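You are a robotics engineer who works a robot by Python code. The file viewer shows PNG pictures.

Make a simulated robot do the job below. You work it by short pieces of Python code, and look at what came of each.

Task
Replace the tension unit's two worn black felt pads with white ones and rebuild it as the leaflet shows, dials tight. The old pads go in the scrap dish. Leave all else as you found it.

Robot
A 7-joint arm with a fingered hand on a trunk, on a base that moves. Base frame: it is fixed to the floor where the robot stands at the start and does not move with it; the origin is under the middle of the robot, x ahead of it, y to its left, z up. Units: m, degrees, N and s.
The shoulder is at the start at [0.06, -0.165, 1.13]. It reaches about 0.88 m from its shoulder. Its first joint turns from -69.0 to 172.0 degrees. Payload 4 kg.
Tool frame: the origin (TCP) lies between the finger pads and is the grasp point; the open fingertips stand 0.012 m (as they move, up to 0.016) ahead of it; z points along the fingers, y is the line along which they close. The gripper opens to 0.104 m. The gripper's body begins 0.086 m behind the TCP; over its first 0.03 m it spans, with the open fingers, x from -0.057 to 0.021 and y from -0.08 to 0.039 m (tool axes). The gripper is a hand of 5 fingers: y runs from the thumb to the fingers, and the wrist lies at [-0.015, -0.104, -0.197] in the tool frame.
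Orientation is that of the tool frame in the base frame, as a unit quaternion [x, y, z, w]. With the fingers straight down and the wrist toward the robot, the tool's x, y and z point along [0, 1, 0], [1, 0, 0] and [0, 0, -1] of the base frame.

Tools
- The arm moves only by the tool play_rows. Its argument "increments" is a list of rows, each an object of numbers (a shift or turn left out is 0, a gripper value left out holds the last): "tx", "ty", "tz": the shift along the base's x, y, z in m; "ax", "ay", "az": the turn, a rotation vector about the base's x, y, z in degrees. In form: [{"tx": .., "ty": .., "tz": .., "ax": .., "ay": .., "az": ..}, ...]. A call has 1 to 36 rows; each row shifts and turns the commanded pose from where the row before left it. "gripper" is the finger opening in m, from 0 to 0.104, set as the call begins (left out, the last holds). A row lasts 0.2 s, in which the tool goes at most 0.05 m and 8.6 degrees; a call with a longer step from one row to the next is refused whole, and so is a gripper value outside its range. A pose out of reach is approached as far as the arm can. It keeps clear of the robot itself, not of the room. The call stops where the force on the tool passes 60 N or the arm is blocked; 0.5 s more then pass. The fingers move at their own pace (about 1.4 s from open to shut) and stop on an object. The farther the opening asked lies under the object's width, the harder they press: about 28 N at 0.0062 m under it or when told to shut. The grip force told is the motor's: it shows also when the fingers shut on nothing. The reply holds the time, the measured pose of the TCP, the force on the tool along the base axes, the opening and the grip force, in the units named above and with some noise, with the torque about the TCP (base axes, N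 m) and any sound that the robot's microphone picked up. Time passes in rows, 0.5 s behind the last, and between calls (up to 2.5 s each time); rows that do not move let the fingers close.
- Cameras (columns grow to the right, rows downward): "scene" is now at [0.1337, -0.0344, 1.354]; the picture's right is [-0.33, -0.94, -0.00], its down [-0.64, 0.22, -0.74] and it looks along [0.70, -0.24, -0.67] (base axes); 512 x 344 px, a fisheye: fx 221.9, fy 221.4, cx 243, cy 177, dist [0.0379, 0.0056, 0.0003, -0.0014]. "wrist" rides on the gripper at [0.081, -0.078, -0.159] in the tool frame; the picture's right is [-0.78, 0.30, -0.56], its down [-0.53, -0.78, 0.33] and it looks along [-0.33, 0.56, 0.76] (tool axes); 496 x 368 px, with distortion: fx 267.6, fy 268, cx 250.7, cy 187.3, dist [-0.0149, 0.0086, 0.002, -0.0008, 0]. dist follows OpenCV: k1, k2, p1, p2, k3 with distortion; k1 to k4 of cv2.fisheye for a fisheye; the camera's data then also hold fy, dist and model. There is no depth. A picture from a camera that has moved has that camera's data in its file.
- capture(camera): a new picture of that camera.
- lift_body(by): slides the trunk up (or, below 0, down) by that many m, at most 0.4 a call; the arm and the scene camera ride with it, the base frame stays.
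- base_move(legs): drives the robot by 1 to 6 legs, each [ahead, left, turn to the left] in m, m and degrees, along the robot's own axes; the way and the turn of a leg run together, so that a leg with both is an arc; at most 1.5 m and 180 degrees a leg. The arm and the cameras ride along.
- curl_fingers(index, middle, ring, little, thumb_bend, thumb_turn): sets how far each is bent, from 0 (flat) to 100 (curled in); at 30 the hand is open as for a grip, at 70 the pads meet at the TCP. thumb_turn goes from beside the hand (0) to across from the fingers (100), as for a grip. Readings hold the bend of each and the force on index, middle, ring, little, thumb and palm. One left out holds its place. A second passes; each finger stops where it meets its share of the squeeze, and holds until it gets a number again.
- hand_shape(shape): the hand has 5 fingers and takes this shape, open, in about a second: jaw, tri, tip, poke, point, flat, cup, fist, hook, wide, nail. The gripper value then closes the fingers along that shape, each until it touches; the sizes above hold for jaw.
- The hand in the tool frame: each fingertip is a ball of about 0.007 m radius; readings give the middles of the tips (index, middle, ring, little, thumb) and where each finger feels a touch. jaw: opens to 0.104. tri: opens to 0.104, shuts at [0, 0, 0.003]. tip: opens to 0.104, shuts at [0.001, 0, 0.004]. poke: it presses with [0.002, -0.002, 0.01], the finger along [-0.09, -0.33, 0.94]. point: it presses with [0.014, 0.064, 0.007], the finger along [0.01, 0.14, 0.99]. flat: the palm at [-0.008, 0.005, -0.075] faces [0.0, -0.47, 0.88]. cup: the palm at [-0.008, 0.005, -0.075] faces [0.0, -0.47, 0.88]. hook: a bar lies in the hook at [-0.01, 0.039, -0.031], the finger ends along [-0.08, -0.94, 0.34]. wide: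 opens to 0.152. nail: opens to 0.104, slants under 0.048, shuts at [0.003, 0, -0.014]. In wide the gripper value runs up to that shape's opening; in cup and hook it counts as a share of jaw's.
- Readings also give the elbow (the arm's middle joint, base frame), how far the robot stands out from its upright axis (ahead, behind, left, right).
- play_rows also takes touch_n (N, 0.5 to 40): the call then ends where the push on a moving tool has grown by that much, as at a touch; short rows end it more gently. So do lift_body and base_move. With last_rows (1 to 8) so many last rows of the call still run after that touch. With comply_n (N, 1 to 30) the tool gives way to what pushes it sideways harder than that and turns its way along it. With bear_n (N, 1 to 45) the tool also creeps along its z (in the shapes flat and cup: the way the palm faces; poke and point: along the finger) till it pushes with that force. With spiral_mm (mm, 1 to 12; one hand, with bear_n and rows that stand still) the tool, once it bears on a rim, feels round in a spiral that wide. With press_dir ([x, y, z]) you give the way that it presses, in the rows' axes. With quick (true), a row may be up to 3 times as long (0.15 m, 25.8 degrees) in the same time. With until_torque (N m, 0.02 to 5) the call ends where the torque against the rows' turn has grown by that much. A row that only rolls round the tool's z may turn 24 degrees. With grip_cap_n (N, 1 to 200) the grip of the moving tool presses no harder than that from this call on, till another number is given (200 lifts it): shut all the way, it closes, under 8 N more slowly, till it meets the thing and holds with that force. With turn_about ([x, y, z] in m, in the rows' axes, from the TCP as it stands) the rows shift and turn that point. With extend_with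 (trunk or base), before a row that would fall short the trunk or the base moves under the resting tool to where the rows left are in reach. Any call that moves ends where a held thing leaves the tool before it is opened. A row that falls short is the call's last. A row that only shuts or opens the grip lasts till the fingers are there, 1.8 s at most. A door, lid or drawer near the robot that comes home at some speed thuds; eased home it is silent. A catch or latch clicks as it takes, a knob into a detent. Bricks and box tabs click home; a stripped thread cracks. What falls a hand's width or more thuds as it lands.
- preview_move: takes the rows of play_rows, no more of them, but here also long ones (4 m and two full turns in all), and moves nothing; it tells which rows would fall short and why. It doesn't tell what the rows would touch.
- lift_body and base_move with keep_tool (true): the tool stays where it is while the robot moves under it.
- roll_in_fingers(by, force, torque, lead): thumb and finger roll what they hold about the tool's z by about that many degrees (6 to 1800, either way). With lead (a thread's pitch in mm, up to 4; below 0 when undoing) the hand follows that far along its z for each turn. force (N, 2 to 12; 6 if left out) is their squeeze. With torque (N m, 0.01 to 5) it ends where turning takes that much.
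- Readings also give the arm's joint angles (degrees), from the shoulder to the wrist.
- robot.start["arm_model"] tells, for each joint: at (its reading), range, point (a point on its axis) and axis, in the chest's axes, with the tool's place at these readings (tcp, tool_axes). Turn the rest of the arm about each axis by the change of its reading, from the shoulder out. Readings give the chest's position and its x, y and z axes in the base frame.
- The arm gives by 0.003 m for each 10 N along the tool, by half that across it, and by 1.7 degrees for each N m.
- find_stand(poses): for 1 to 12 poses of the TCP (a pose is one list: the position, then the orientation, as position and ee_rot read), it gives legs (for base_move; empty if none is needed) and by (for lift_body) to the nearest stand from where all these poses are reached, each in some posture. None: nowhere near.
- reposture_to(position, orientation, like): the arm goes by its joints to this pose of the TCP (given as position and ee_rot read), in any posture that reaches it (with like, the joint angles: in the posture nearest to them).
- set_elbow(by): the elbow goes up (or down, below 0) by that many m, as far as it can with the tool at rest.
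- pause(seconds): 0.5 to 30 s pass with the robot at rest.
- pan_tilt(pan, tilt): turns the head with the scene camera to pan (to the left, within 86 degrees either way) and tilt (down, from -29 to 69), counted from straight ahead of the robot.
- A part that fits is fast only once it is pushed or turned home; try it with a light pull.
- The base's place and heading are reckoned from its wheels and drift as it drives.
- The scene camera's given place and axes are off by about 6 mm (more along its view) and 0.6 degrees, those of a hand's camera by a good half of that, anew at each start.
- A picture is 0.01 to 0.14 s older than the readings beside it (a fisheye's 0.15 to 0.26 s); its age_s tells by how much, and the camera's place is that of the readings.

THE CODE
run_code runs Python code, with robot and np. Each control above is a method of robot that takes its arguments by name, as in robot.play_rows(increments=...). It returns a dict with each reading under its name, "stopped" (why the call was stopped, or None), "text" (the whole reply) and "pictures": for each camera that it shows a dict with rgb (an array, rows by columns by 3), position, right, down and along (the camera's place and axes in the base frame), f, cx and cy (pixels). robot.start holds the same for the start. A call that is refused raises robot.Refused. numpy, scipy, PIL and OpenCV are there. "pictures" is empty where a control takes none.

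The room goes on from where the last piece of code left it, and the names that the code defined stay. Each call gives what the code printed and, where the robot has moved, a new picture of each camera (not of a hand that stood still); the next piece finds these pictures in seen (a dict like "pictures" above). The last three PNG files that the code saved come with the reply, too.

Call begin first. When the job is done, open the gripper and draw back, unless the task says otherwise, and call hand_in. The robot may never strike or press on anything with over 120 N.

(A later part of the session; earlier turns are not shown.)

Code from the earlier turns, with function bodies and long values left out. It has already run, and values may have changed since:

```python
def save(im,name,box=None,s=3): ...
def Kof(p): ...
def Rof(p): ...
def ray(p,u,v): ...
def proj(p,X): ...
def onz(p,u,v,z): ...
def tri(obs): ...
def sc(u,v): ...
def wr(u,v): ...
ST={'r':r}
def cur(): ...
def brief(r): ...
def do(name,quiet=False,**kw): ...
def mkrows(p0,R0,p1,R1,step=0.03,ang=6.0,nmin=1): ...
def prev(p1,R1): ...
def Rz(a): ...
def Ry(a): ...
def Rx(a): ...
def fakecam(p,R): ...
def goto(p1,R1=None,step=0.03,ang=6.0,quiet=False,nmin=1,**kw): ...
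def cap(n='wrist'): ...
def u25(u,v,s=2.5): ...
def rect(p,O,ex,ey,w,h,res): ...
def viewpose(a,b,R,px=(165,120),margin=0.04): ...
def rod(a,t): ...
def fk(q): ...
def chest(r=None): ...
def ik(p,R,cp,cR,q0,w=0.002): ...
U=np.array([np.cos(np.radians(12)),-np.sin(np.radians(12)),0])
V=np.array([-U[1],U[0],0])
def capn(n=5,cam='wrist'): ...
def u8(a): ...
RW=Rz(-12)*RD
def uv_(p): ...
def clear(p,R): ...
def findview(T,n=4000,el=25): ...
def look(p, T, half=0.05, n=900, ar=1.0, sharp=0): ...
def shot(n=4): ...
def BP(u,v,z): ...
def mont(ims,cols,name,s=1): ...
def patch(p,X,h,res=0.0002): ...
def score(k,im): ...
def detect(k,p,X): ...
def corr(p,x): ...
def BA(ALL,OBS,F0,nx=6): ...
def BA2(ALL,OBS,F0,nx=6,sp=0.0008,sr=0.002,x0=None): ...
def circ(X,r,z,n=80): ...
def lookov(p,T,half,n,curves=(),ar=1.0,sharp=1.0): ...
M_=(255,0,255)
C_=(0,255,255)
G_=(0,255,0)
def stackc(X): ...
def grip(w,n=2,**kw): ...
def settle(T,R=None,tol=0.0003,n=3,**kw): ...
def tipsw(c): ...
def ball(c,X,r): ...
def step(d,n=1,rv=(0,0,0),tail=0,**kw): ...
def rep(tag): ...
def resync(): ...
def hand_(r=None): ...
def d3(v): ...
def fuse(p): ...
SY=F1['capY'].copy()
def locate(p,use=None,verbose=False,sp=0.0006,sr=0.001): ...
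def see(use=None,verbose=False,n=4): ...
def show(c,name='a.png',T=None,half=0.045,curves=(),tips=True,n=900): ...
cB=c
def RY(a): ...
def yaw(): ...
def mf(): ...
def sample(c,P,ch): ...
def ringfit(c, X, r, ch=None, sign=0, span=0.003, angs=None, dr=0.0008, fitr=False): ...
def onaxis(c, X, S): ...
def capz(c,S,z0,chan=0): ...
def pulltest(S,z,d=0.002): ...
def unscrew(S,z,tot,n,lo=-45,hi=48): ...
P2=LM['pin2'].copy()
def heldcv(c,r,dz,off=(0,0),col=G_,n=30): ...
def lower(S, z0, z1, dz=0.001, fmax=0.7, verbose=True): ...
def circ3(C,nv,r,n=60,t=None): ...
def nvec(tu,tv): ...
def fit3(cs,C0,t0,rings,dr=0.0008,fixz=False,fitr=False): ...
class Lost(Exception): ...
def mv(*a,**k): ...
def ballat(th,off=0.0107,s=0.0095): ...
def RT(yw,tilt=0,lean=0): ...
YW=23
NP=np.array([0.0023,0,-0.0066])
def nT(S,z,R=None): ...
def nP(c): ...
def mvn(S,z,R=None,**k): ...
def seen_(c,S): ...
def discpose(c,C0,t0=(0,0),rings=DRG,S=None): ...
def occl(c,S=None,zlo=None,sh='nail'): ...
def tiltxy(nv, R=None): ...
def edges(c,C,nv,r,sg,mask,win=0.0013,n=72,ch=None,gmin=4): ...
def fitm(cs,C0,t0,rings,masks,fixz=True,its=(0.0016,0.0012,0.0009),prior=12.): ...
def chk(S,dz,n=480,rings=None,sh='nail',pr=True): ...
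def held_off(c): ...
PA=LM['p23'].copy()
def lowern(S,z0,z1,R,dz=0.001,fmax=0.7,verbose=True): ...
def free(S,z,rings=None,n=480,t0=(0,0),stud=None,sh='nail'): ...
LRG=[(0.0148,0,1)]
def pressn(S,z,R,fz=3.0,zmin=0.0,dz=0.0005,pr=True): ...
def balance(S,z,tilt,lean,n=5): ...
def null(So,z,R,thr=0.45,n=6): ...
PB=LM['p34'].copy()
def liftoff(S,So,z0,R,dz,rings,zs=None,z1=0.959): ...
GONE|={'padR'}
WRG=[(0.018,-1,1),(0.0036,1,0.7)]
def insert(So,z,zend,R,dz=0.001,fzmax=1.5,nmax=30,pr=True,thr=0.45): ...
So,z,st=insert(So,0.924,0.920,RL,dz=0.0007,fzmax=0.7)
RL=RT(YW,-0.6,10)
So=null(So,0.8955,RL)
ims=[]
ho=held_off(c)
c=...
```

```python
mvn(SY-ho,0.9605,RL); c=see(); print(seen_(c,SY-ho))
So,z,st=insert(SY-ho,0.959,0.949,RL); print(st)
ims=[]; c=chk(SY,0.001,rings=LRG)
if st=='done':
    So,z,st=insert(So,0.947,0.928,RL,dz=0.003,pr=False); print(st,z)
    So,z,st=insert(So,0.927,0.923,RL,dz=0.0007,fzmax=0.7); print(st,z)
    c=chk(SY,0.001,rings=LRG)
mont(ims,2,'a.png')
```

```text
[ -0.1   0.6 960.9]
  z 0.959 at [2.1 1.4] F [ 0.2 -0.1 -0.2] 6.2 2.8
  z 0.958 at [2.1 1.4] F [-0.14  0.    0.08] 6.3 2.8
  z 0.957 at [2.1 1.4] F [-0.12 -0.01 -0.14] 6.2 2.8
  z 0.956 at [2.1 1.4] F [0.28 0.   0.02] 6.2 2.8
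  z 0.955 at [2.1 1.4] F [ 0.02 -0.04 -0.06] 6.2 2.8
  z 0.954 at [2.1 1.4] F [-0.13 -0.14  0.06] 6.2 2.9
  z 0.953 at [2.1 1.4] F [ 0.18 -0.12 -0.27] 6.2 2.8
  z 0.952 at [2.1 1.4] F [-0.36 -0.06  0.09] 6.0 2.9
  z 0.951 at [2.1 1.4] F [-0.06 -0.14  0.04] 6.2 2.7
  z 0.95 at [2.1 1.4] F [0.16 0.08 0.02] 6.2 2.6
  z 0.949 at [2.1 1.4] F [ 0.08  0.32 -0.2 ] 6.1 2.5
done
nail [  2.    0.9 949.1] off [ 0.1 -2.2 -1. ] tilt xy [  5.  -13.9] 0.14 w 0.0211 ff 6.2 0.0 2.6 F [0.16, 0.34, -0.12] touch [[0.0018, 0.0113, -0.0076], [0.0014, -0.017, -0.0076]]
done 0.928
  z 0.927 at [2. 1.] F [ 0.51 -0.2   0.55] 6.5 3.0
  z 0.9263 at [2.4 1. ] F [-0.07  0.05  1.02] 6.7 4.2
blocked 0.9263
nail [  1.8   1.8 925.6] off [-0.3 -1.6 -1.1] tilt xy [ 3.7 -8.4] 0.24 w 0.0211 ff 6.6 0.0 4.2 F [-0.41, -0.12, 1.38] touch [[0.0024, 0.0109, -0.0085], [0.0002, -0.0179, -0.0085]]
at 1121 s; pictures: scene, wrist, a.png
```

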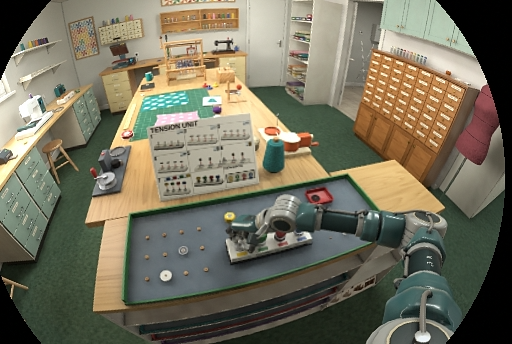

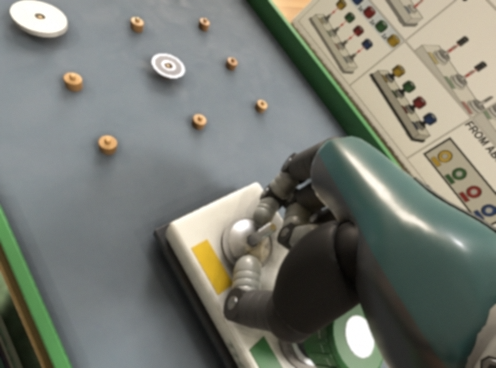

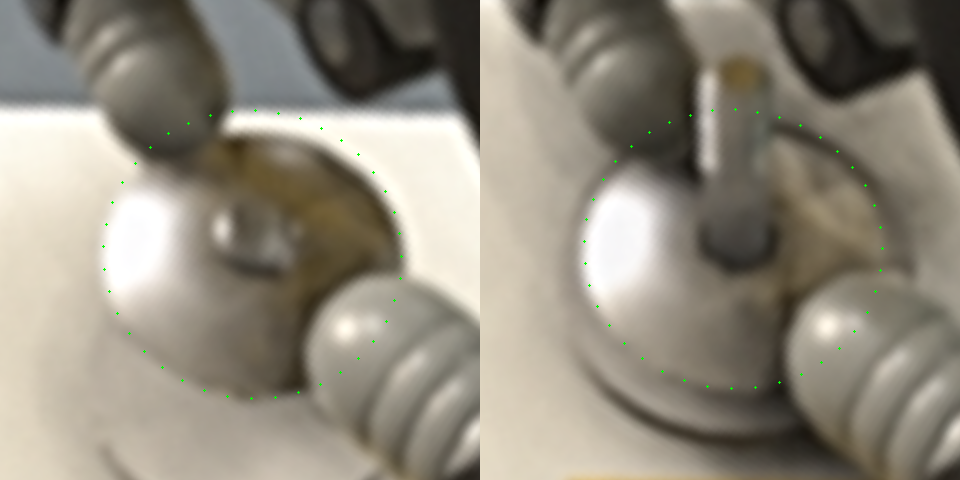

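```python
mvn(So,z+0.0008,RL); grip(0.03,4); grip(0.04,3); mvn(SY,0.94,RL,stepl=0.004); mvn(SY,0.975,RL,stepl=0.007); ims=[]; c=free(SY,0.925,rings=LRG,stud=SY)
GONE-={'p34'}
RL=RT(YW,-0.6,11)
mvn(PA,0.975,RL); mvn(PA,0.94,RL); c=see()
mvn(PA,0.912,RL,stepl=0.006); c=free(PA,0.8975); print(seen_(c,PA))
PAo=PA+RL.apply([0,0.0005,0])*[1,1,0]
mvn(PAo,0.897,RL,stepl=0.003,touch_n=3); c=see(); print(seen_(c,PA),c['nlm']); 
mvn(PAo,0.8947,RL); c=see(); print(seen_(c,PA))
grip(0.012,14,grip_cap_n=3); hand_()
c=chk(None,0.002); print(d3(c['C']-PA))
So=null(PAo.copy(),0.8947,RL); mvn(So,0.897,RL,stepl=0.001); So=null(So,0.897,RL); c=chk(None,0.002); print(d3(So-PA))
mont(ims,4,'a.png')
```

```text
free off [-0.5  0.  -0. ] tilt xy [-4.9 -3.6] 0.11
free off [ 0.3 -0.3  0. ] tilt xy [ 5.8 -8.6] 0.22
[  0.5   0.3 911.7]
[  0.1   0.2 896. ] 6
[ -0.2   0.8 894.1]
w 0.0226 g 3.0 ff [3.5, 0.0, 0.1, 0.1, 2.0, 0.1] tips [[3.4, 14.7, -14.0], [1.9, -21.7, -14.6]] F [0.4, 0.3, 2.8] T [0.01, -0.02, 0.02]
    mean force [0.55, 0.23, 1.81]
    touch [[0.0017, 0.0107, -0.0103], None, None, None, [0.0035, -0.017, -0.0096]]
    joints allow a turn about the tool's z of [180.0, -130.0]
nail [  0.    0.  895.1] off [-0.5 -1.9 -2.2] tilt xy [ 5.5 -5.7] 0.24 w 0.0226 ff 3.6 0.0 2.1 F [0.55, 0.24, 2.46] touch [[0.0026, 0.0105, -0.0103], [0.0027, -0.017, -0.0095]]
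[-1.1 -0.8  5.2]
nail [  0.    0.  896.8] off [-0.1 -2.6 -2.1] tilt xy [ 5.2 -6.2] 0.2 w 0.022 ff 4.2 0.1 3.1 F [-0.39, 0.14, -0.2] touch [[0.0007, 0.0098, -0.0084], [0.0026, -0.0172, -0.0088]]
[1.1 1.6 0. ]
at 1148 s; pictures: scene, wrist, a.png
```

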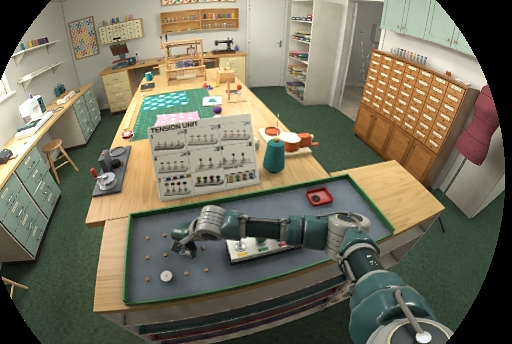

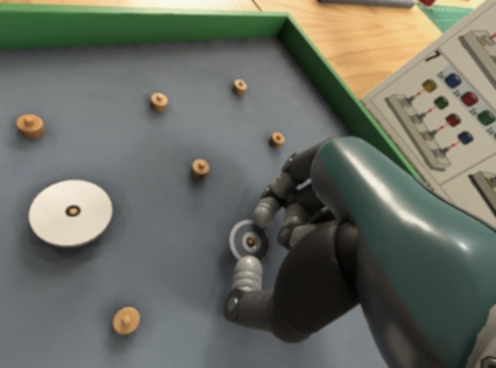

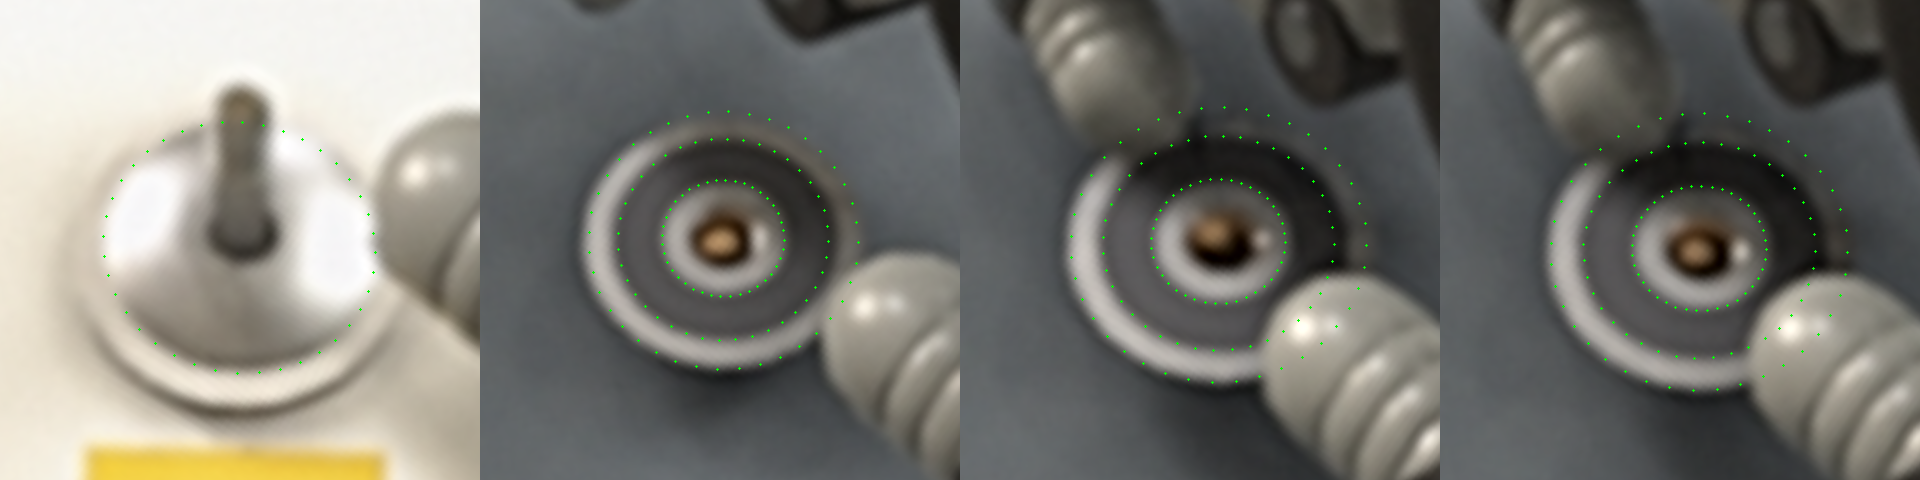

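```python
ims=[]; mvn(So,0.8985,RL,stepl=0.001); chk(None,0.002); do('pause',seconds=4,quiet=True); chk(None,0.002)
mvn(So,0.902,RL,stepl=0.001); chk(None,0.002); do('pause',seconds=4,quiet=True); c=chk(None,0.002); ho=held_off(c); print(d3(ho))
mont(ims,4,'a.png')
```

```text
nail [  0.    0.  898.6] off [ 0.1 -2.1 -2.1] tilt xy [ 5.5 -1.9] 0.21 w 0.022 ff 4.3 0.0 3.1 F [0.2, 0.26, -0.09] touch [[0.0015, 0.0097, -0.0088], [0.0035, -0.0171, -0.0086]]
nail [  0.    0.  898.5] off [ 0.  -2.4 -2.1] tilt xy [ 4.9 -4.3] 0.23 w 0.022 ff 4.3 0.0 3.1 F [0.23, -0.09, 0.42] touch [[0.0013, 0.0104, -0.0087], [0.003, -0.0172, -0.0093]]
nail [  0.    0.  900.9] off [ 0.1 -2.1 -2. ] tilt xy [ 5.8 -1.2] 0.19 w 0.022 ff 4.3 0.0 3.2 F [-0.36, 0.05, 0.26] touch [[0.0012, 0.0096, -0.009], [0.0024, -0.0168, -0.0096]]
nail [  0.    0.  900.9] off [ 0.1 -2.1 -2. ] tilt xy [ 5.8 -1.2] 0.2 w 0.022 ff 4.4 0.0 3.2 F [0.11, -0.12, 0.04] touch [[0.0016, 0.0092, -0.0093], [0.0026, -0.0173, -0.0086]]
[-1.6 -1.5  0. ]
at 1160 s; pictures: scene, wrist, a.png
```

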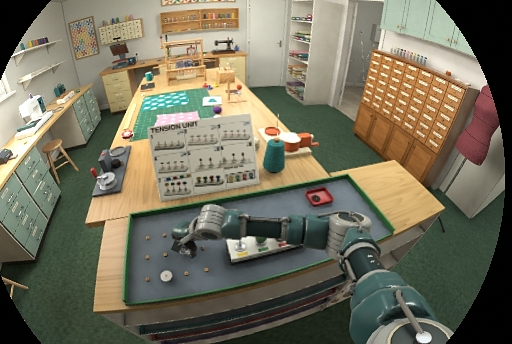

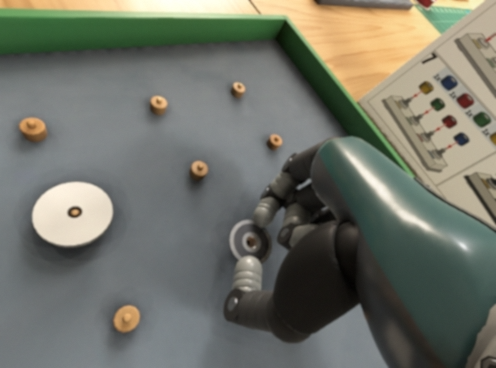

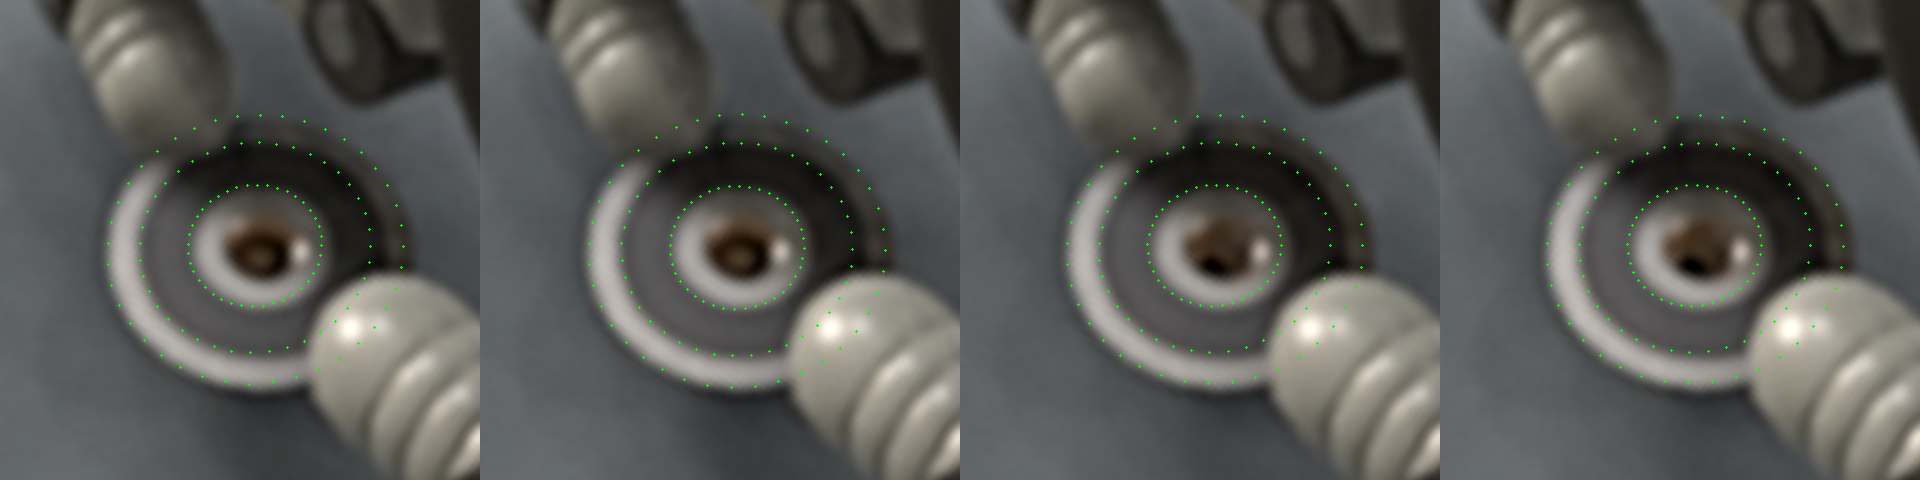

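```python
ho=ho+V*(-0.0002); ims=[]
mvn(So,0.972,RL,stepl=0.008); mvn(SY-ho,0.972,RL,stepl=0.01); c=chk(None,0.002); print(d3(c['C']-SY))
mvn(SY-ho,0.964,RL,stepl=0.003); c=chk(None,0.002); print(d3(c['C']-SY))
mvn(SY-ho,0.961,RL,stepl=0.003); c=chk(None,0.002); print(d3(c['C']-SY))
So,z,st=insert(SY-ho,0.959,0.949,RL); print(st)
c=chk(SY,0.002)
if st=='done':
    So,z,st=insert(So,0.947,0.931,RL,dz=0.003,pr=False); print(st,z)
    So,z,st=insert(So,0.9305,0.926,RL,dz=0.0007,fzmax=0.7); print(st,z)
    c=chk(SY,0.002)
mont(ims[-3:],3,'a.png')
```

```text
nail [  0.    0.  971.2] off [ 0.4  0.3 -2. ] tilt xy [-8.7 -2.9] 0.27 w 0.022 ff 4.5 0.0 3.1 F [-0.22, -0.08, -0.07] touch [[0.0011, 0.0098, -0.0093], [0.0027, -0.0168, -0.0095]]
[2.6 2.  3.8]
nail [  0.    0.  963.8] off [-0.3 -0.8 -2.1] tilt xy [ 4.4 11.6] 0.28 w 0.022 ff 4.4 0.0 3.1 F [0.14, 0.21, -0.12] touch [[0.0009, 0.0104, -0.0088], [0.0029, -0.0163, -0.0091]]
[ 2.4  2.  -3.6]
nail [  0.    0.  961.8] off [-0.1 -0.9 -2.1] tilt xy [ 6.7 11.5] 0.29 w 0.022 ff 4.4 0.1 3.2 F [-0.34, 0.04, -0.26] touch [[0.0011, 0.0102, -0.0095], [0.003, -0.0165, -0.0089]]
[ 0.7  1.8 -5.6]
  z 0.959 at [1.6 1.7] F [-0.18 -0.1   0.2 ] 4.5 3.3
  z 0.958 at [1.6 1.7] F [-0.11 -0.12 -0.04] 4.5 3.2
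  z 0.957 at [1.6 1.7] F [ 0.03 -0.2   0.1 ] 4.5 3.2
  z 0.956 at [1.6 1.7] F [ 0.08  0.14 -0.2 ] 4.5 3.1
  z 0.955 at [1.6 1.7] F [0.94 0.15 0.2 ] 4.8 2.5
  z 0.954 at [2.  1.8] F [ 0.18 -0.5  -0.03] 4.5 3.1
  z 0.953 at [2.2 1.5] F [-0.29  0.58  0.12] 5.0 3.3
  z 0.952 at [2.  1.8] F [-0.04 -0.02 -0.1 ] 4.9 3.5
  z 0.951 at [2.  1.8] F [-0.01 -0.06 -0.08] 4.9 3.4
  z 0.95 at [2.  1.8] F [-0.4   0.02 -0.26] 4.9 3.5
  z 0.949 at [2.  1.8] F [0.08 0.16 0.06] 4.9 3.4
done
nail [  2.6   1.7 949.9] off [ 0.6  0.7 -1.9] tilt xy [-1.8 -2.5] 0.27 w 0.0222 ff 4.9 0.0 3.4 F [-0.18, -0.17, -0.11] touch [[0.0002, 0.0095, -0.0091], [0.003, -0.0168, -0.0087]]
done 0.931
  z 0.9305 at [2.2 2.3] F [-0.05  0.05  0.15] 4.9 3.5
  z 0.9298 at [2.2 2.3] F [-0.48 -0.52  2.46] 5.0 4.9
blocked 0.9298
nail [  1.7   2.2 929.6] off [ 0.6  0.8 -1.9] tilt xy [-2.6 -0.2] 0.28 w 0.0223 ff 5.1 0.1 4.9 F [-0.52, -0.31, 2.52] touch [[0.0023, 0.0102, -0.0088], [0.0032, -0.0165, -0.0091]]
at 1206 s; pictures: scene, wrist, a.png
```

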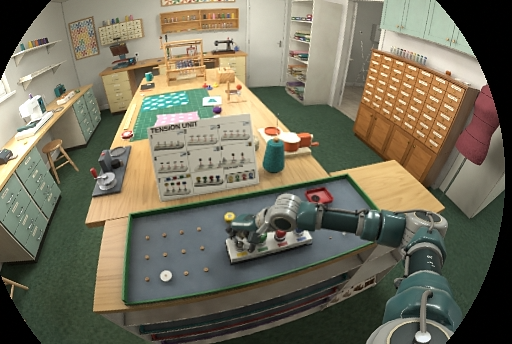

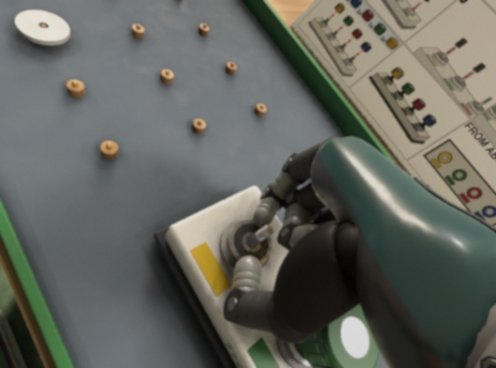

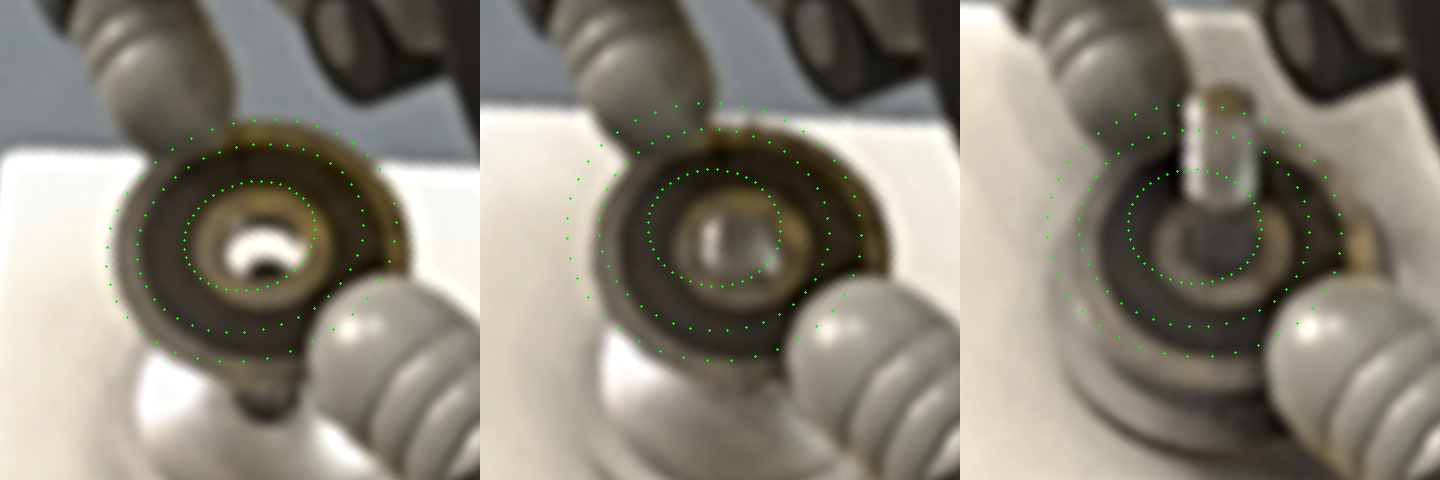

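```python
mvn(So,z+0.001,RL); grip(0.03,4); grip(0.04,3); mvn(SY,0.94,RL,stepl=0.004); mvn(SY,0.975,RL,stepl=0.007); ims=[]; c=free(SY,0.9305,stud=SY)
GONE-={'p23'}; GONE|={'pin2'}
mvn(SY,1.02,RL); mv([*SY[:2],1.02],RW); do('hand_shape',shape='tip',quiet=True); grip(0.03,4)
mv([*P2[:2],1.02]); mv([*P2[:2],0.94],stepl=0.015); c=see(verbose=True)
SPR=[(0.0046,1,1),(0.0066,0,0.5)]
def sprfit(c,X):
    m=occl(c,None,None,'tip'); C,nv,s=fitm(c,np.array(X,float),(0,0),SPR,m,prior=0.5); return C,s
C,s=sprfit(c,[*P2[:2],0.9025]); print(d3(C-P2),s)
ims.append(show(c,None,T=C,half=0.026,n=480,tips=False,curves=[(circ(C,0.0046,C[2],20),G_),(circ(C,0.0066,0.8865,24),M_)]))
mv([*P2[:2],0.92],stepl=0.006); c=see(); C,s=sprfit(c,[*P2[:2],0.9025]); print(d3(C-P2),s,d3(c['Tp']-P2))
ims.append(show(c,None,T=C,half=0.026,n=480,tips=False,curves=[(circ(C,0.0046,C[2],20),G_),(circ(C,0.0066,0.8865,24),M_)]))
mont(ims,3,'a.png')
```

```text
free off [ 0.  -0.3  0. ] tilt xy [  7.5 -16.5] 0.21
LM [('pin1', 0.01)]
[-1.5 -1.2 10.9] 0.13155642567572395
[-1.6 -0.8 10.9] 0.10752194026910407 [-0.1 -1.1 27.8]
at 1226 s; pictures: scene, wrist, a.png
```

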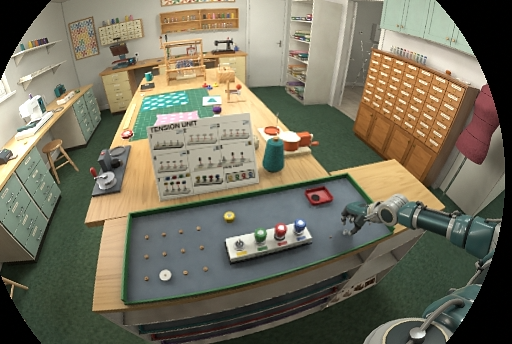

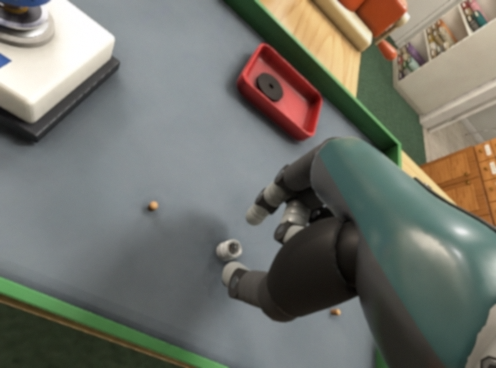

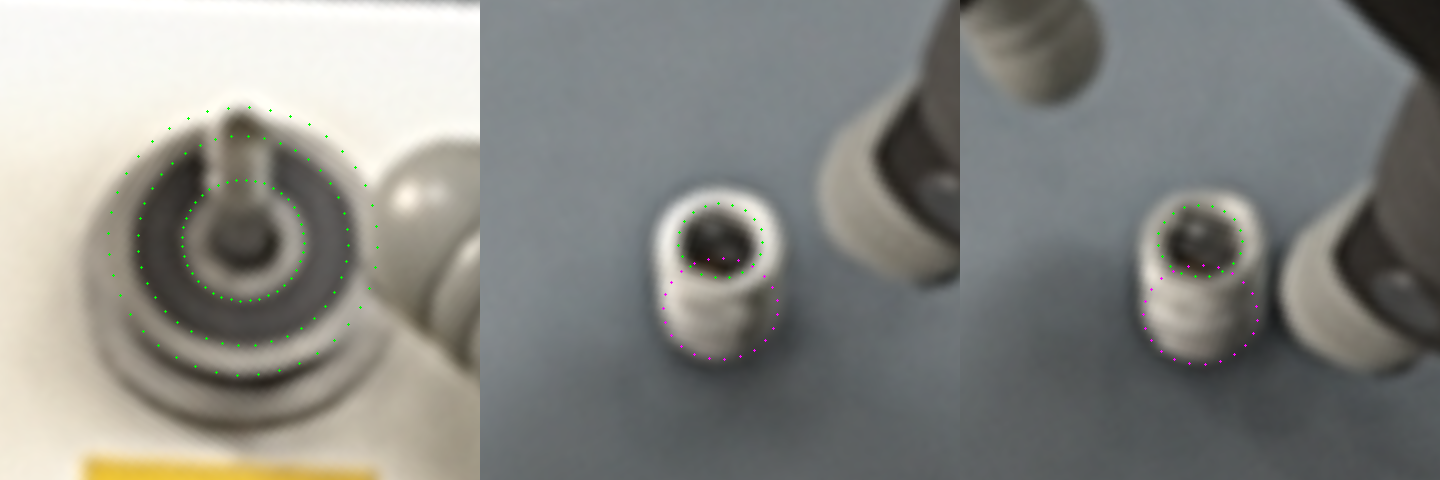

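```python
Sp=P2+U*(-0.001)+V*(-0.0009)
mv([*Sp[:2],0.908],stepl=0.004); c=see(); print(d3(c['Tp']-Sp)); mv([*Sp[:2],0.9015],stepl=0.003); c=see(); print(d3(c['Tp']-Sp))
grip(0.006,10,grip_cap_n=3); hand_()
mv([*Sp[:2],0.907],stepl=0.002); print(mf()); mv([*Sp[:2],0.925],stepl=0.003); ims=[]
def sprheld():
    c=see(); hand_(); C,s=sprfit(c,c['Tp']+[0,0,0.001]); print('spring in hand',(c['TR'].inv().apply(C-c['Tp'])*1000).round(1),s)
    ims.append(show(c,None,T=c['Tp']-[0,0,0.01],half=0.03,n=600,tips=False,curves=[(circ(C,0.0046,C[2],20),G_),(circ(C,0.0066,C[2]-0.016,24),M_)])); c['C']=C; return c
c=sprheld(); ho=(c['C']-c['Tp'])*[1,1,0]
mv([*Sp[:2],1.005],stepl=0.012); mv([*SY[:2],1.005],stepl=0.02); mv(np.array([*SY[:2],0.985])-ho,stepl=0.006); c=sprheld(); print(d3(c['C']-SY))
mv(np.array([*SY[:2],0.975])-ho,stepl=0.004); c=sprheld(); print(d3(c['C']-SY))
mont(ims,3,'a.png')
```

```text
[ 0.3 -1.3 15.7]
[ 0.3  0.1 10.1]
w 0.0081 g 3.4 ff [3.0, 0.0, 0.0, 0.0, 3.0, 0.0] tips [[0.7, 11.7, 4.2], [-0.2, -13.4, 2.8]] F [-0.1, 0.4, 0.7] T [-0.02, 0.02, 0.0]
    mean force [-0.17, 0.04, -0.12]
    touch [[0.0017, 0.0059, 0.0035], None, None, None, [0.0004, -0.0073, 0.0027]]
    joints allow a turn about the tool's z of [0.0, 0.0]
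[-0.28 -0.15  0.16]
w 0.0088 g 3.1 ff [2.9, 0.1, 0.0, 0.0, 2.8, 0.0] tips [[1.0, 10.5, 3.8], [0.6, -13.1, 2.6]] F [0.2, -0.8, -1.4] T [0.0, -0.01, -0.04]
    mean force [-0.15, -0.08, 0.2]
    touch [[0.0002, 0.0061, 0.0041], None, None, None, [0.0021, -0.0064, 0.0029]]
spring in hand [ 1.   1.6 -1. ] 0.12449276168729778
w 0.0077 g 2.9 ff [3.4, 0.0, 0.1, 0.1, 3.2, 0.0] tips [[1.1, 9.7, 4.4], [0.4, -12.7, 3.7]] F [0.0, 0.2, -0.2] T [0.0, 0.05, 0.01]
    mean force [0.08, -0.23, 0.26]
    touch [[0.0013, 0.0044, 0.0042], None, None, None, [-0.0001, -0.0063, 0.0027]]
spring in hand [ 0.7 -0.6 -1. ] 0.07341990877805793
[-1.1 -1.  15.7]
w 0.0064 g 2.2 ff [3.0, 0.0, 0.0, 0.0, 2.9, 0.0] tips [[0.5, 10.2, 5.1], [0.6, -13.9, 3.0]] F [-0.6, -0.3, 0.1] T [0.03, -0.01, 0.0]
    mean force [0.06, -0.07, 0.14]
    touch [[0.0006, 0.0047, 0.0038], None, None, None, [0.001, -0.0068, 0.0037]]
spring in hand [-1.3 -0.7 -1. ] 0.06358897373947864
[-1.3 -2.2  7.3]
at 1245 s; pictures: scene, wrist, a.png
```

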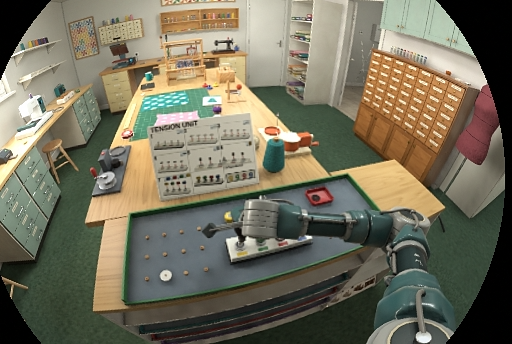

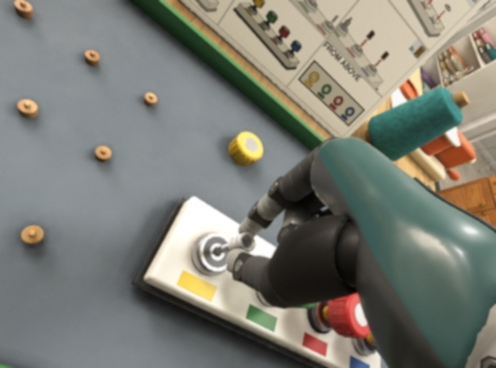

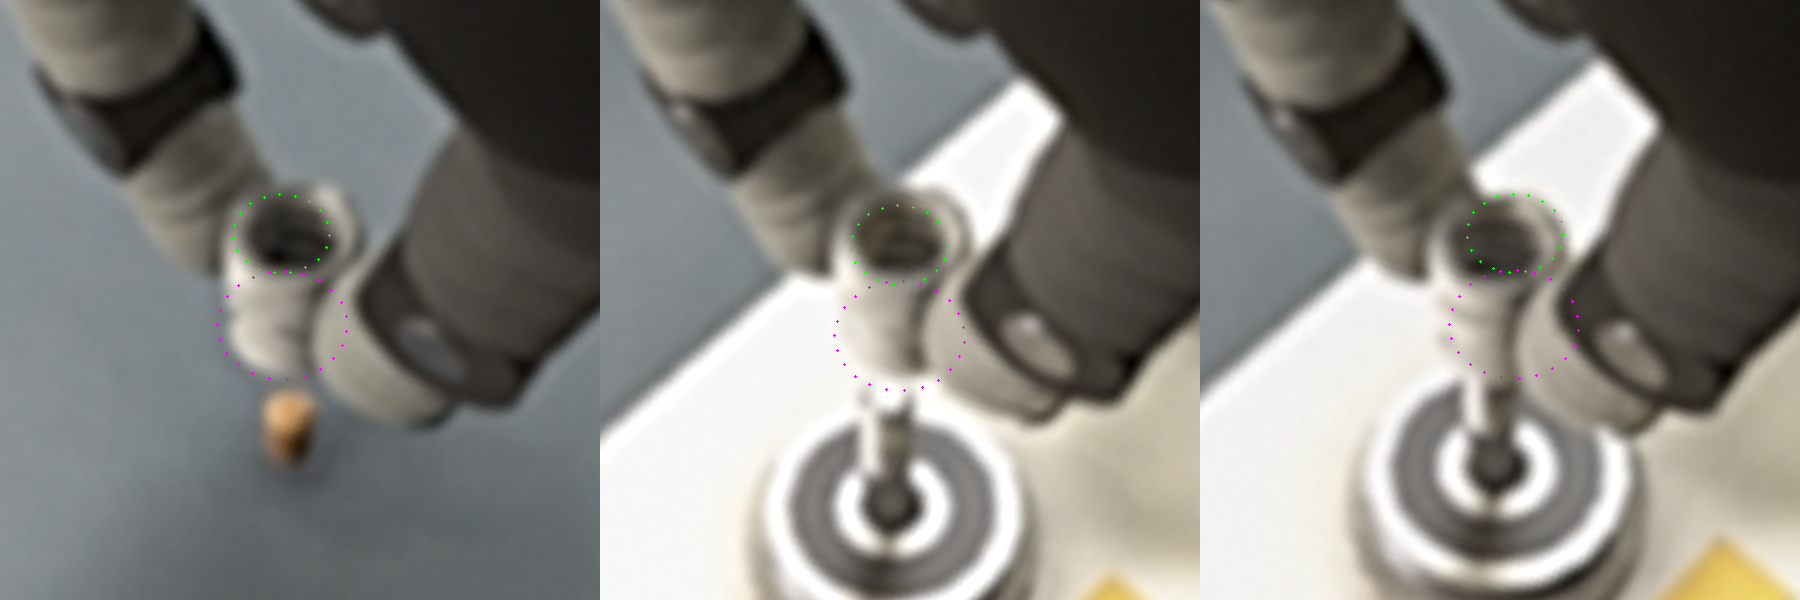

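```python
NPn=NP.copy(); NP=np.array([0.0003,-0.0003,0.0])
mvn(SY,0.974,RW); c=see(); print(seen_(c,SY))
So,z,st=insert(SY.copy(),0.972,0.964,RW,dz=0.0015); print(st)
ims=[show(see(),None,half=0.03,n=600,tips=False)]
if st=='done':
    So,z,st=insert(So,0.961,0.949,RW,dz=0.003,pr=False); print(st,z)
    So,z,st=insert(So,0.948,0.942,RW,dz=0.0008,fzmax=0.7); print(st,z)
    ims.append(show(see(),None,half=0.03,n=600,tips=False))
mont(ims,2,'a.png')
```

```text
[ -0.1  -0.3 973.6]
  z 0.972 at [0. 0.] F [ 0.06  0.2  -0.03] 3.2 3.2
  z 0.9705 at [0. 0.] F [ 0.17 -0.08  0.  ] 2.7 2.8
  z 0.969 at [0. 0.] F [ 0.08 -0.1   0.09] 2.6 2.7
  z 0.9675 at [0. 0.] F [ 0.02 -0.08 -0.14] 3.4 3.5
  z 0.966 at [0. 0.] F [-0.07  0.36 -0.11] 3.3 3.4
  z 0.9645 at [0. 0.] F [-0.06  0.08  0.12] 3.3 3.2
  z 0.964 at [0. 0.] F [ 0.18  0.16 -0.18] 3.3 3.4
done
done 0.949
  z 0.948 at [0. 0.] F [0.03 0.18 0.06] 3.0 3.0
  z 0.9472 at [0. 0.] F [ 0.08 -0.36 -0.02] 3.0 3.0
  z 0.9464 at [0. 0.] F [ 0.08 -0.04  0.86] 3.1 3.0
blocked 0.9463999999999999
at 1275 s; pictures: scene, wrist, a.png
```

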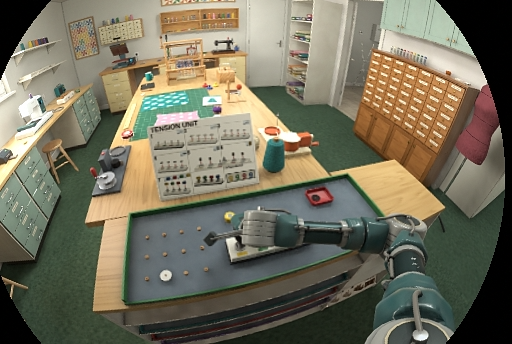

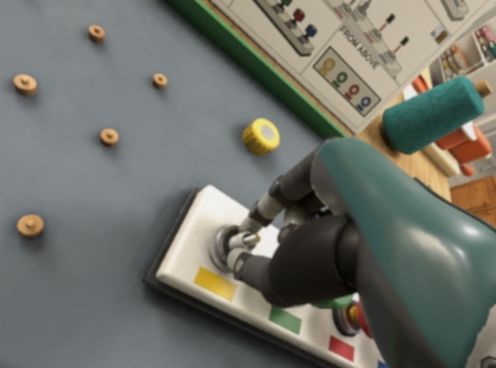

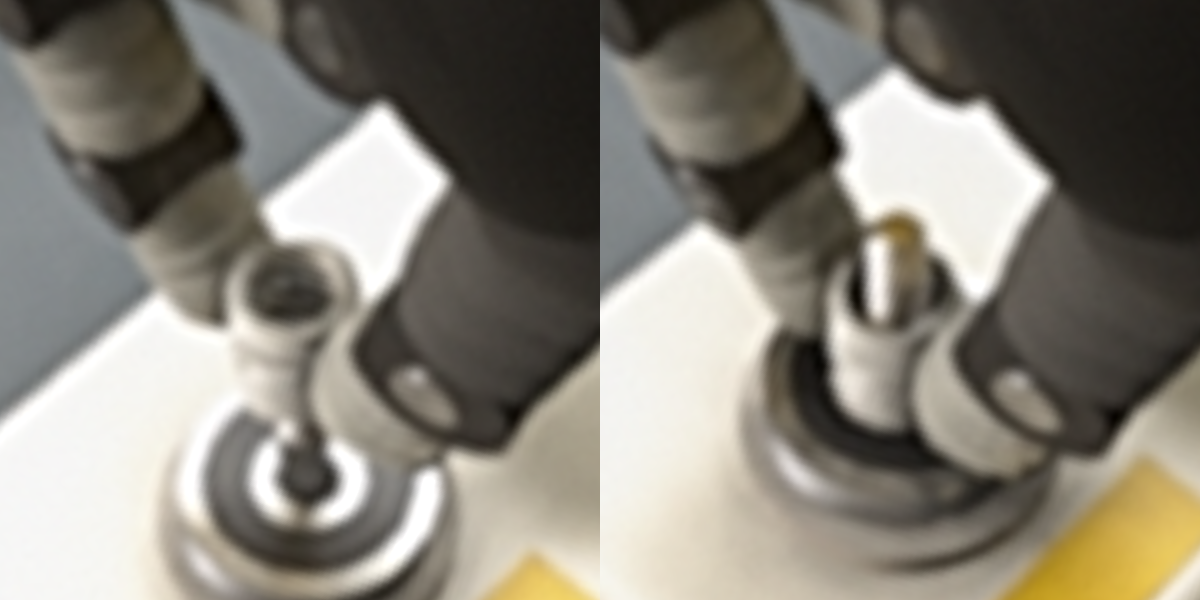

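```python
mvn(So,z+0.0005,RW); grip(0.03,4); mvn(SY,0.96,RW,stepl=0.005); mvn(SY,0.985,RW,stepl=0.008); c=see(); ims=[show(c,None,T=[*SY[:2],0.94],half=0.03,n=600,tips=False)]
NP=np.array([0.,0,0]); grip(0.056,3)
DYp=BP(0.7612,-0.1096,0)
def dialfind(D,z0=0.9085):
    cs=[]
    for yw,zz in ((30,0.955),(-12,0.95)):
        mv([*D[:2],0.985],RY(yw)); mv([*D[:2],zz]); cs.append(see())
    cs2=[dict(c,rgb=np.repeat(np.asarray(c['rgb'])[...,2:3],3,2)) for c in cs]
    C,nv,s=fitm(cs2,np.array([*D[:2],z0]),(0,0),[(0.0087,0,1)],[occl(c,None,None,'tip') for c in cs],fixz=False,prior=0.5,its=(0.002,0.0015,0.001))
    print(d3(C),s)
    for c in cs: ims.append(show(c,None,T=C,half=0.03,n=600,tips=False,curves=[(circ(C,0.0087,C[2],30),M_),(circ(C,0.018,0.887,40),C_)]))
    return C
CY=dialfind(DYp); mont(ims,3,'a.png')
```

```text
[ 759.7 -109.7  910.7] 0.12383903788839787
at 1288 s; pictures: scene, wrist, a.png
```

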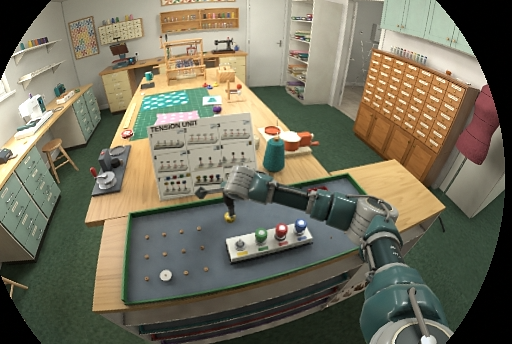

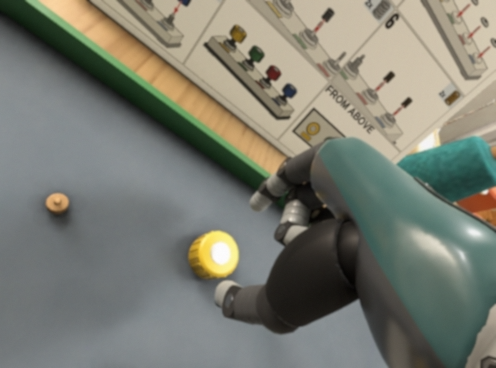

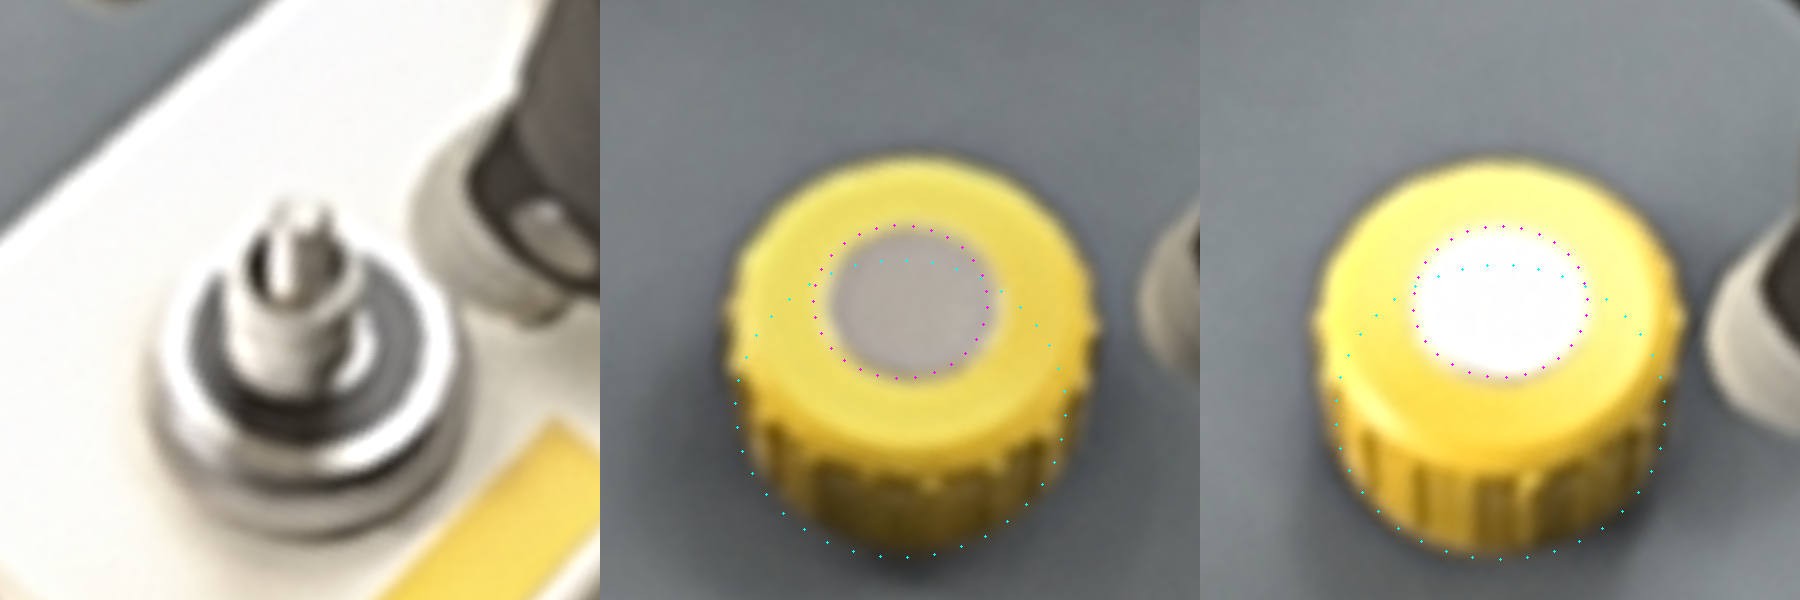

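```python
Dp=BP(0.7603,-0.1104,0)
mv([*Dp[:2],0.92],stepl=0.008); see(); mv([*Dp[:2],0.9025],stepl=0.005); c=see(); print(d3(c['Tp']))
def capfit(c,X,chan=None):
    img=np.asarray(c['rgb']); c2=dict(c,rgb=np.repeat(img[...,chan:chan+1],3,2)) if chan is not None else c
    C,r_,s=ringfit(c,np.array(X,float),0.0087,np.asarray(c2['rgb'],float).mean(-1),span=0.003); return C,s
C,s=capfit(c,[*Dp[:2],0.9095],0); print('cap in hand before',(c['TR'].inv().apply(C-c['Tp'])*1000).round(1),s)
ims=[show(c,None,half=0.035,n=600,tips=False,curves=[(circ(C,0.0087,C[2],30),M_)])]
grip(0.028,8,grip_cap_n=8); hand_()
mv([*Dp[:2],0.92],stepl=0.004); c=see(); hand_(); C,s=capfit(c,c['Tp']+[0,0,0.007],0); print('cap in hand',(c['TR'].inv().apply(C-c['Tp'])*1000).round(1),s)
ims.append(show(c,None,half=0.035,n=600,tips=False,curves=[(circ(C,0.0087,C[2],30),M_),(circ(C,0.018,C[2]-0.0225,40),C_)]))
C,s=capfit(cB,[*SY[:2],0.9693],0); print('ref',(cB['TR'].inv().apply(C-cB['Tp'])*1000).round(1),s)
ims.append(show(cB,None,half=0.035,n=600,tips=False,curves=[(circ(C,0.0087,C[2],30),M_),(circ(C,0.018,C[2]-0.0225,40),C_)]))
mont(ims,3,'a.png')
```

```text
[ 761.5 -110.3  901.9]
cap in hand before [ 0.9 -1.7 -7.6] 6.08789761883868
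w 0.0298 g 8.2 ff [6.9, 0.1, 0.0, 0.0, 6.7, 0.1] tips [[0.3, 20.2, 4.4], [-0.2, -24.3, 3.3]] F [-0.1, 0.1, 0.8] T [0.02, -0.01, -0.01]
    mean force [-0.11, 0.07, -0.07]
    touch [[0.0004, 0.0164, 0.0027], None, None, None, [0.0003, -0.0184, 0.002]]
    joints allow a turn about the tool's z of [120.0, -120.0]
w 0.0298 g 8.5 ff [6.9, 0.1, 0.0, 0.1, 6.7, 0.0] tips [[0.3, 20.2, 4.4], [-0.2, -24.3, 3.3]] F [-0.1, -0.5, -0.4] T [-0.03, -0.02, -0.06]
    mean force [-0.08, -0.23, -0.47]
    touch [[0.0006, 0.016, 0.0029], None, None, None, [0.0003, -0.0182, 0.0021]]
cap in hand [-0.1 -0.8 -7. ] 5.934182910778232
ref [ 0.6 -0.4 -8.5] 3.075522847806453
at 1297 s; pictures: scene, wrist, a.png
```

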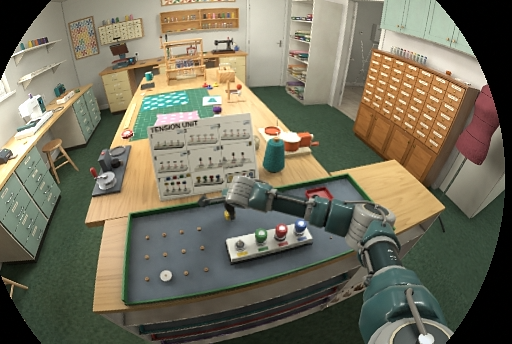

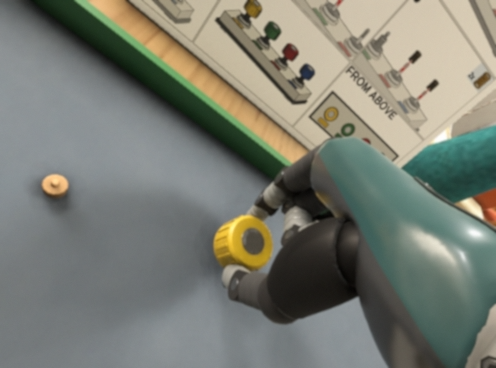

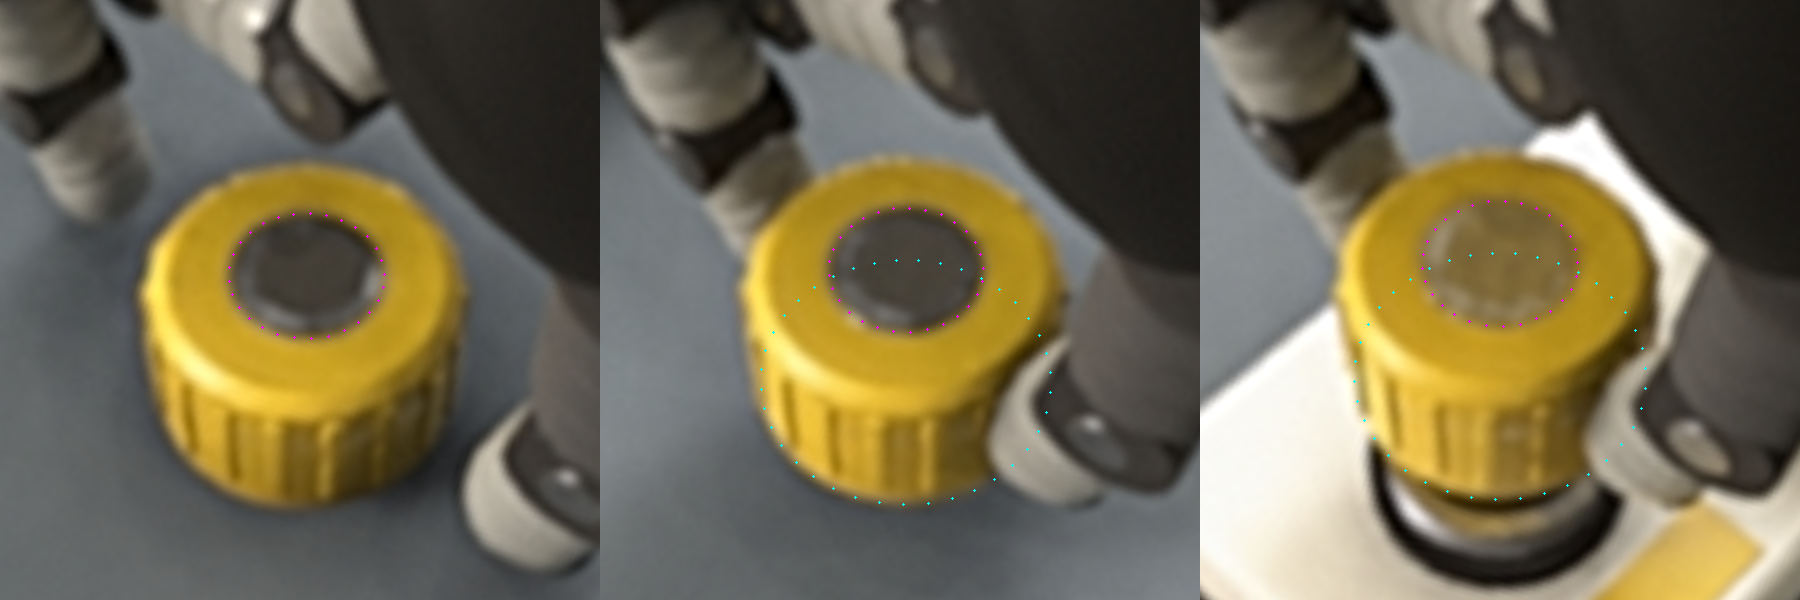

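```python
NP=np.array([0.0002,-0.001,0]); R48=RY(48)
mv([*Dp[:2],0.995],stepl=0.012); mvn(SY,0.995,R48,stepl=0.015); see(); mvn(SY,0.982,R48,stepl=0.005); c=see(); print(seen_(c,SY))
mvn(SY,0.976,R48,stepl=0.003); c=see(); print(seen_(c,SY))
So,z,st=insert(SY.copy(),0.974,0.962,R48,dz=0.001,fzmax=1.5); print(st,z)
c=see(); hand_(); print(seen_(c,SY),capz(c,SY,0.973)); show(c,T=[*SY[:2],0.955],tips=False,curves=[(circ(SY,0.0087,0.973),C_)]);
```

```text
[ -1.   -0.7 982.1]
[  0.1  -0.7 976.9]
  z 0.974 at [0. 0.] F [ 0.32  0.12 -0.36] 4.8 5.0
  z 0.973 at [0. 0.] F [ 0.02  0.03 -0.26] 4.8 4.6
  z 0.972 at [0. 0.] F [-0.06  0.11 -0.14] 7.1 7.2
  z 0.971 at [0. 0.] F [-0.2   0.04 -0.16] 7.2 7.2
  z 0.97 at [0. 0.] F [ 0.22  0.37 -0.16] 2.8 2.9
  z 0.969 at [0. 0.] F [-0.38  0.16 -0.26] 2.7 2.5
  z 0.968 at [0. 0.] F [ 0.05  0.06 -0.32] 7.7 7.7
  z 0.967 at [0. 0.] F [-0.21 -0.04 -0.06] 6.6 6.6
  z 0.966 at [0. 0.] F [ 0.64 -0.03 -1.61] 2.2 2.5
  z 0.965 at [0.4 0.1] F [-0.33  0.06 -0.86] 3.0 3.2
  z 0.964 at [0.4 0.1] F [-0.86  0.42  1.64] 4.0 4.3
  z 0.964 at [-0.1  0.2] F [ 0.5  -0.48  1.46] 4.1 4.1
  z 0.964 at [ 0.3 -0. ] F [-0.04  0.68  1.46] 4.8 4.6
  z 0.964 at [0.2 0.4] F [-0.82  0.22  1.64] 4.0 4.2
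  z 0.964 at [-0.3  0.4] F [ 0.16 -0.72  0.52] 7.2 7.8
  z 0.963 at [-0.1 -0. ] F [0.04 0.36 2.72] 5.5 5.0
blocked 0.963
w 0.0279 g 7.1 ff [7.9, 0.0, 0.1, 0.0, 7.5, 0.1] tips [[0.3, 20.4, 3.4], [-0.1, -23.2, 2.7]] F [-0.4, 0.3, 2.6] T [0.0, -0.01, 0.05]
    mean force [0.13, 0.61, 2.35]
    touch [[-0.0002, 0.0156, 0.0042], None, None, None, [-0.0002, -0.0179, 0.0027]]
[ -0.5  -0.6 964.4] (np.float64(0.9723), np.float64(0.55), np.float64(2.1))
at 1338 s; pictures: scene, wrist, a.png
```

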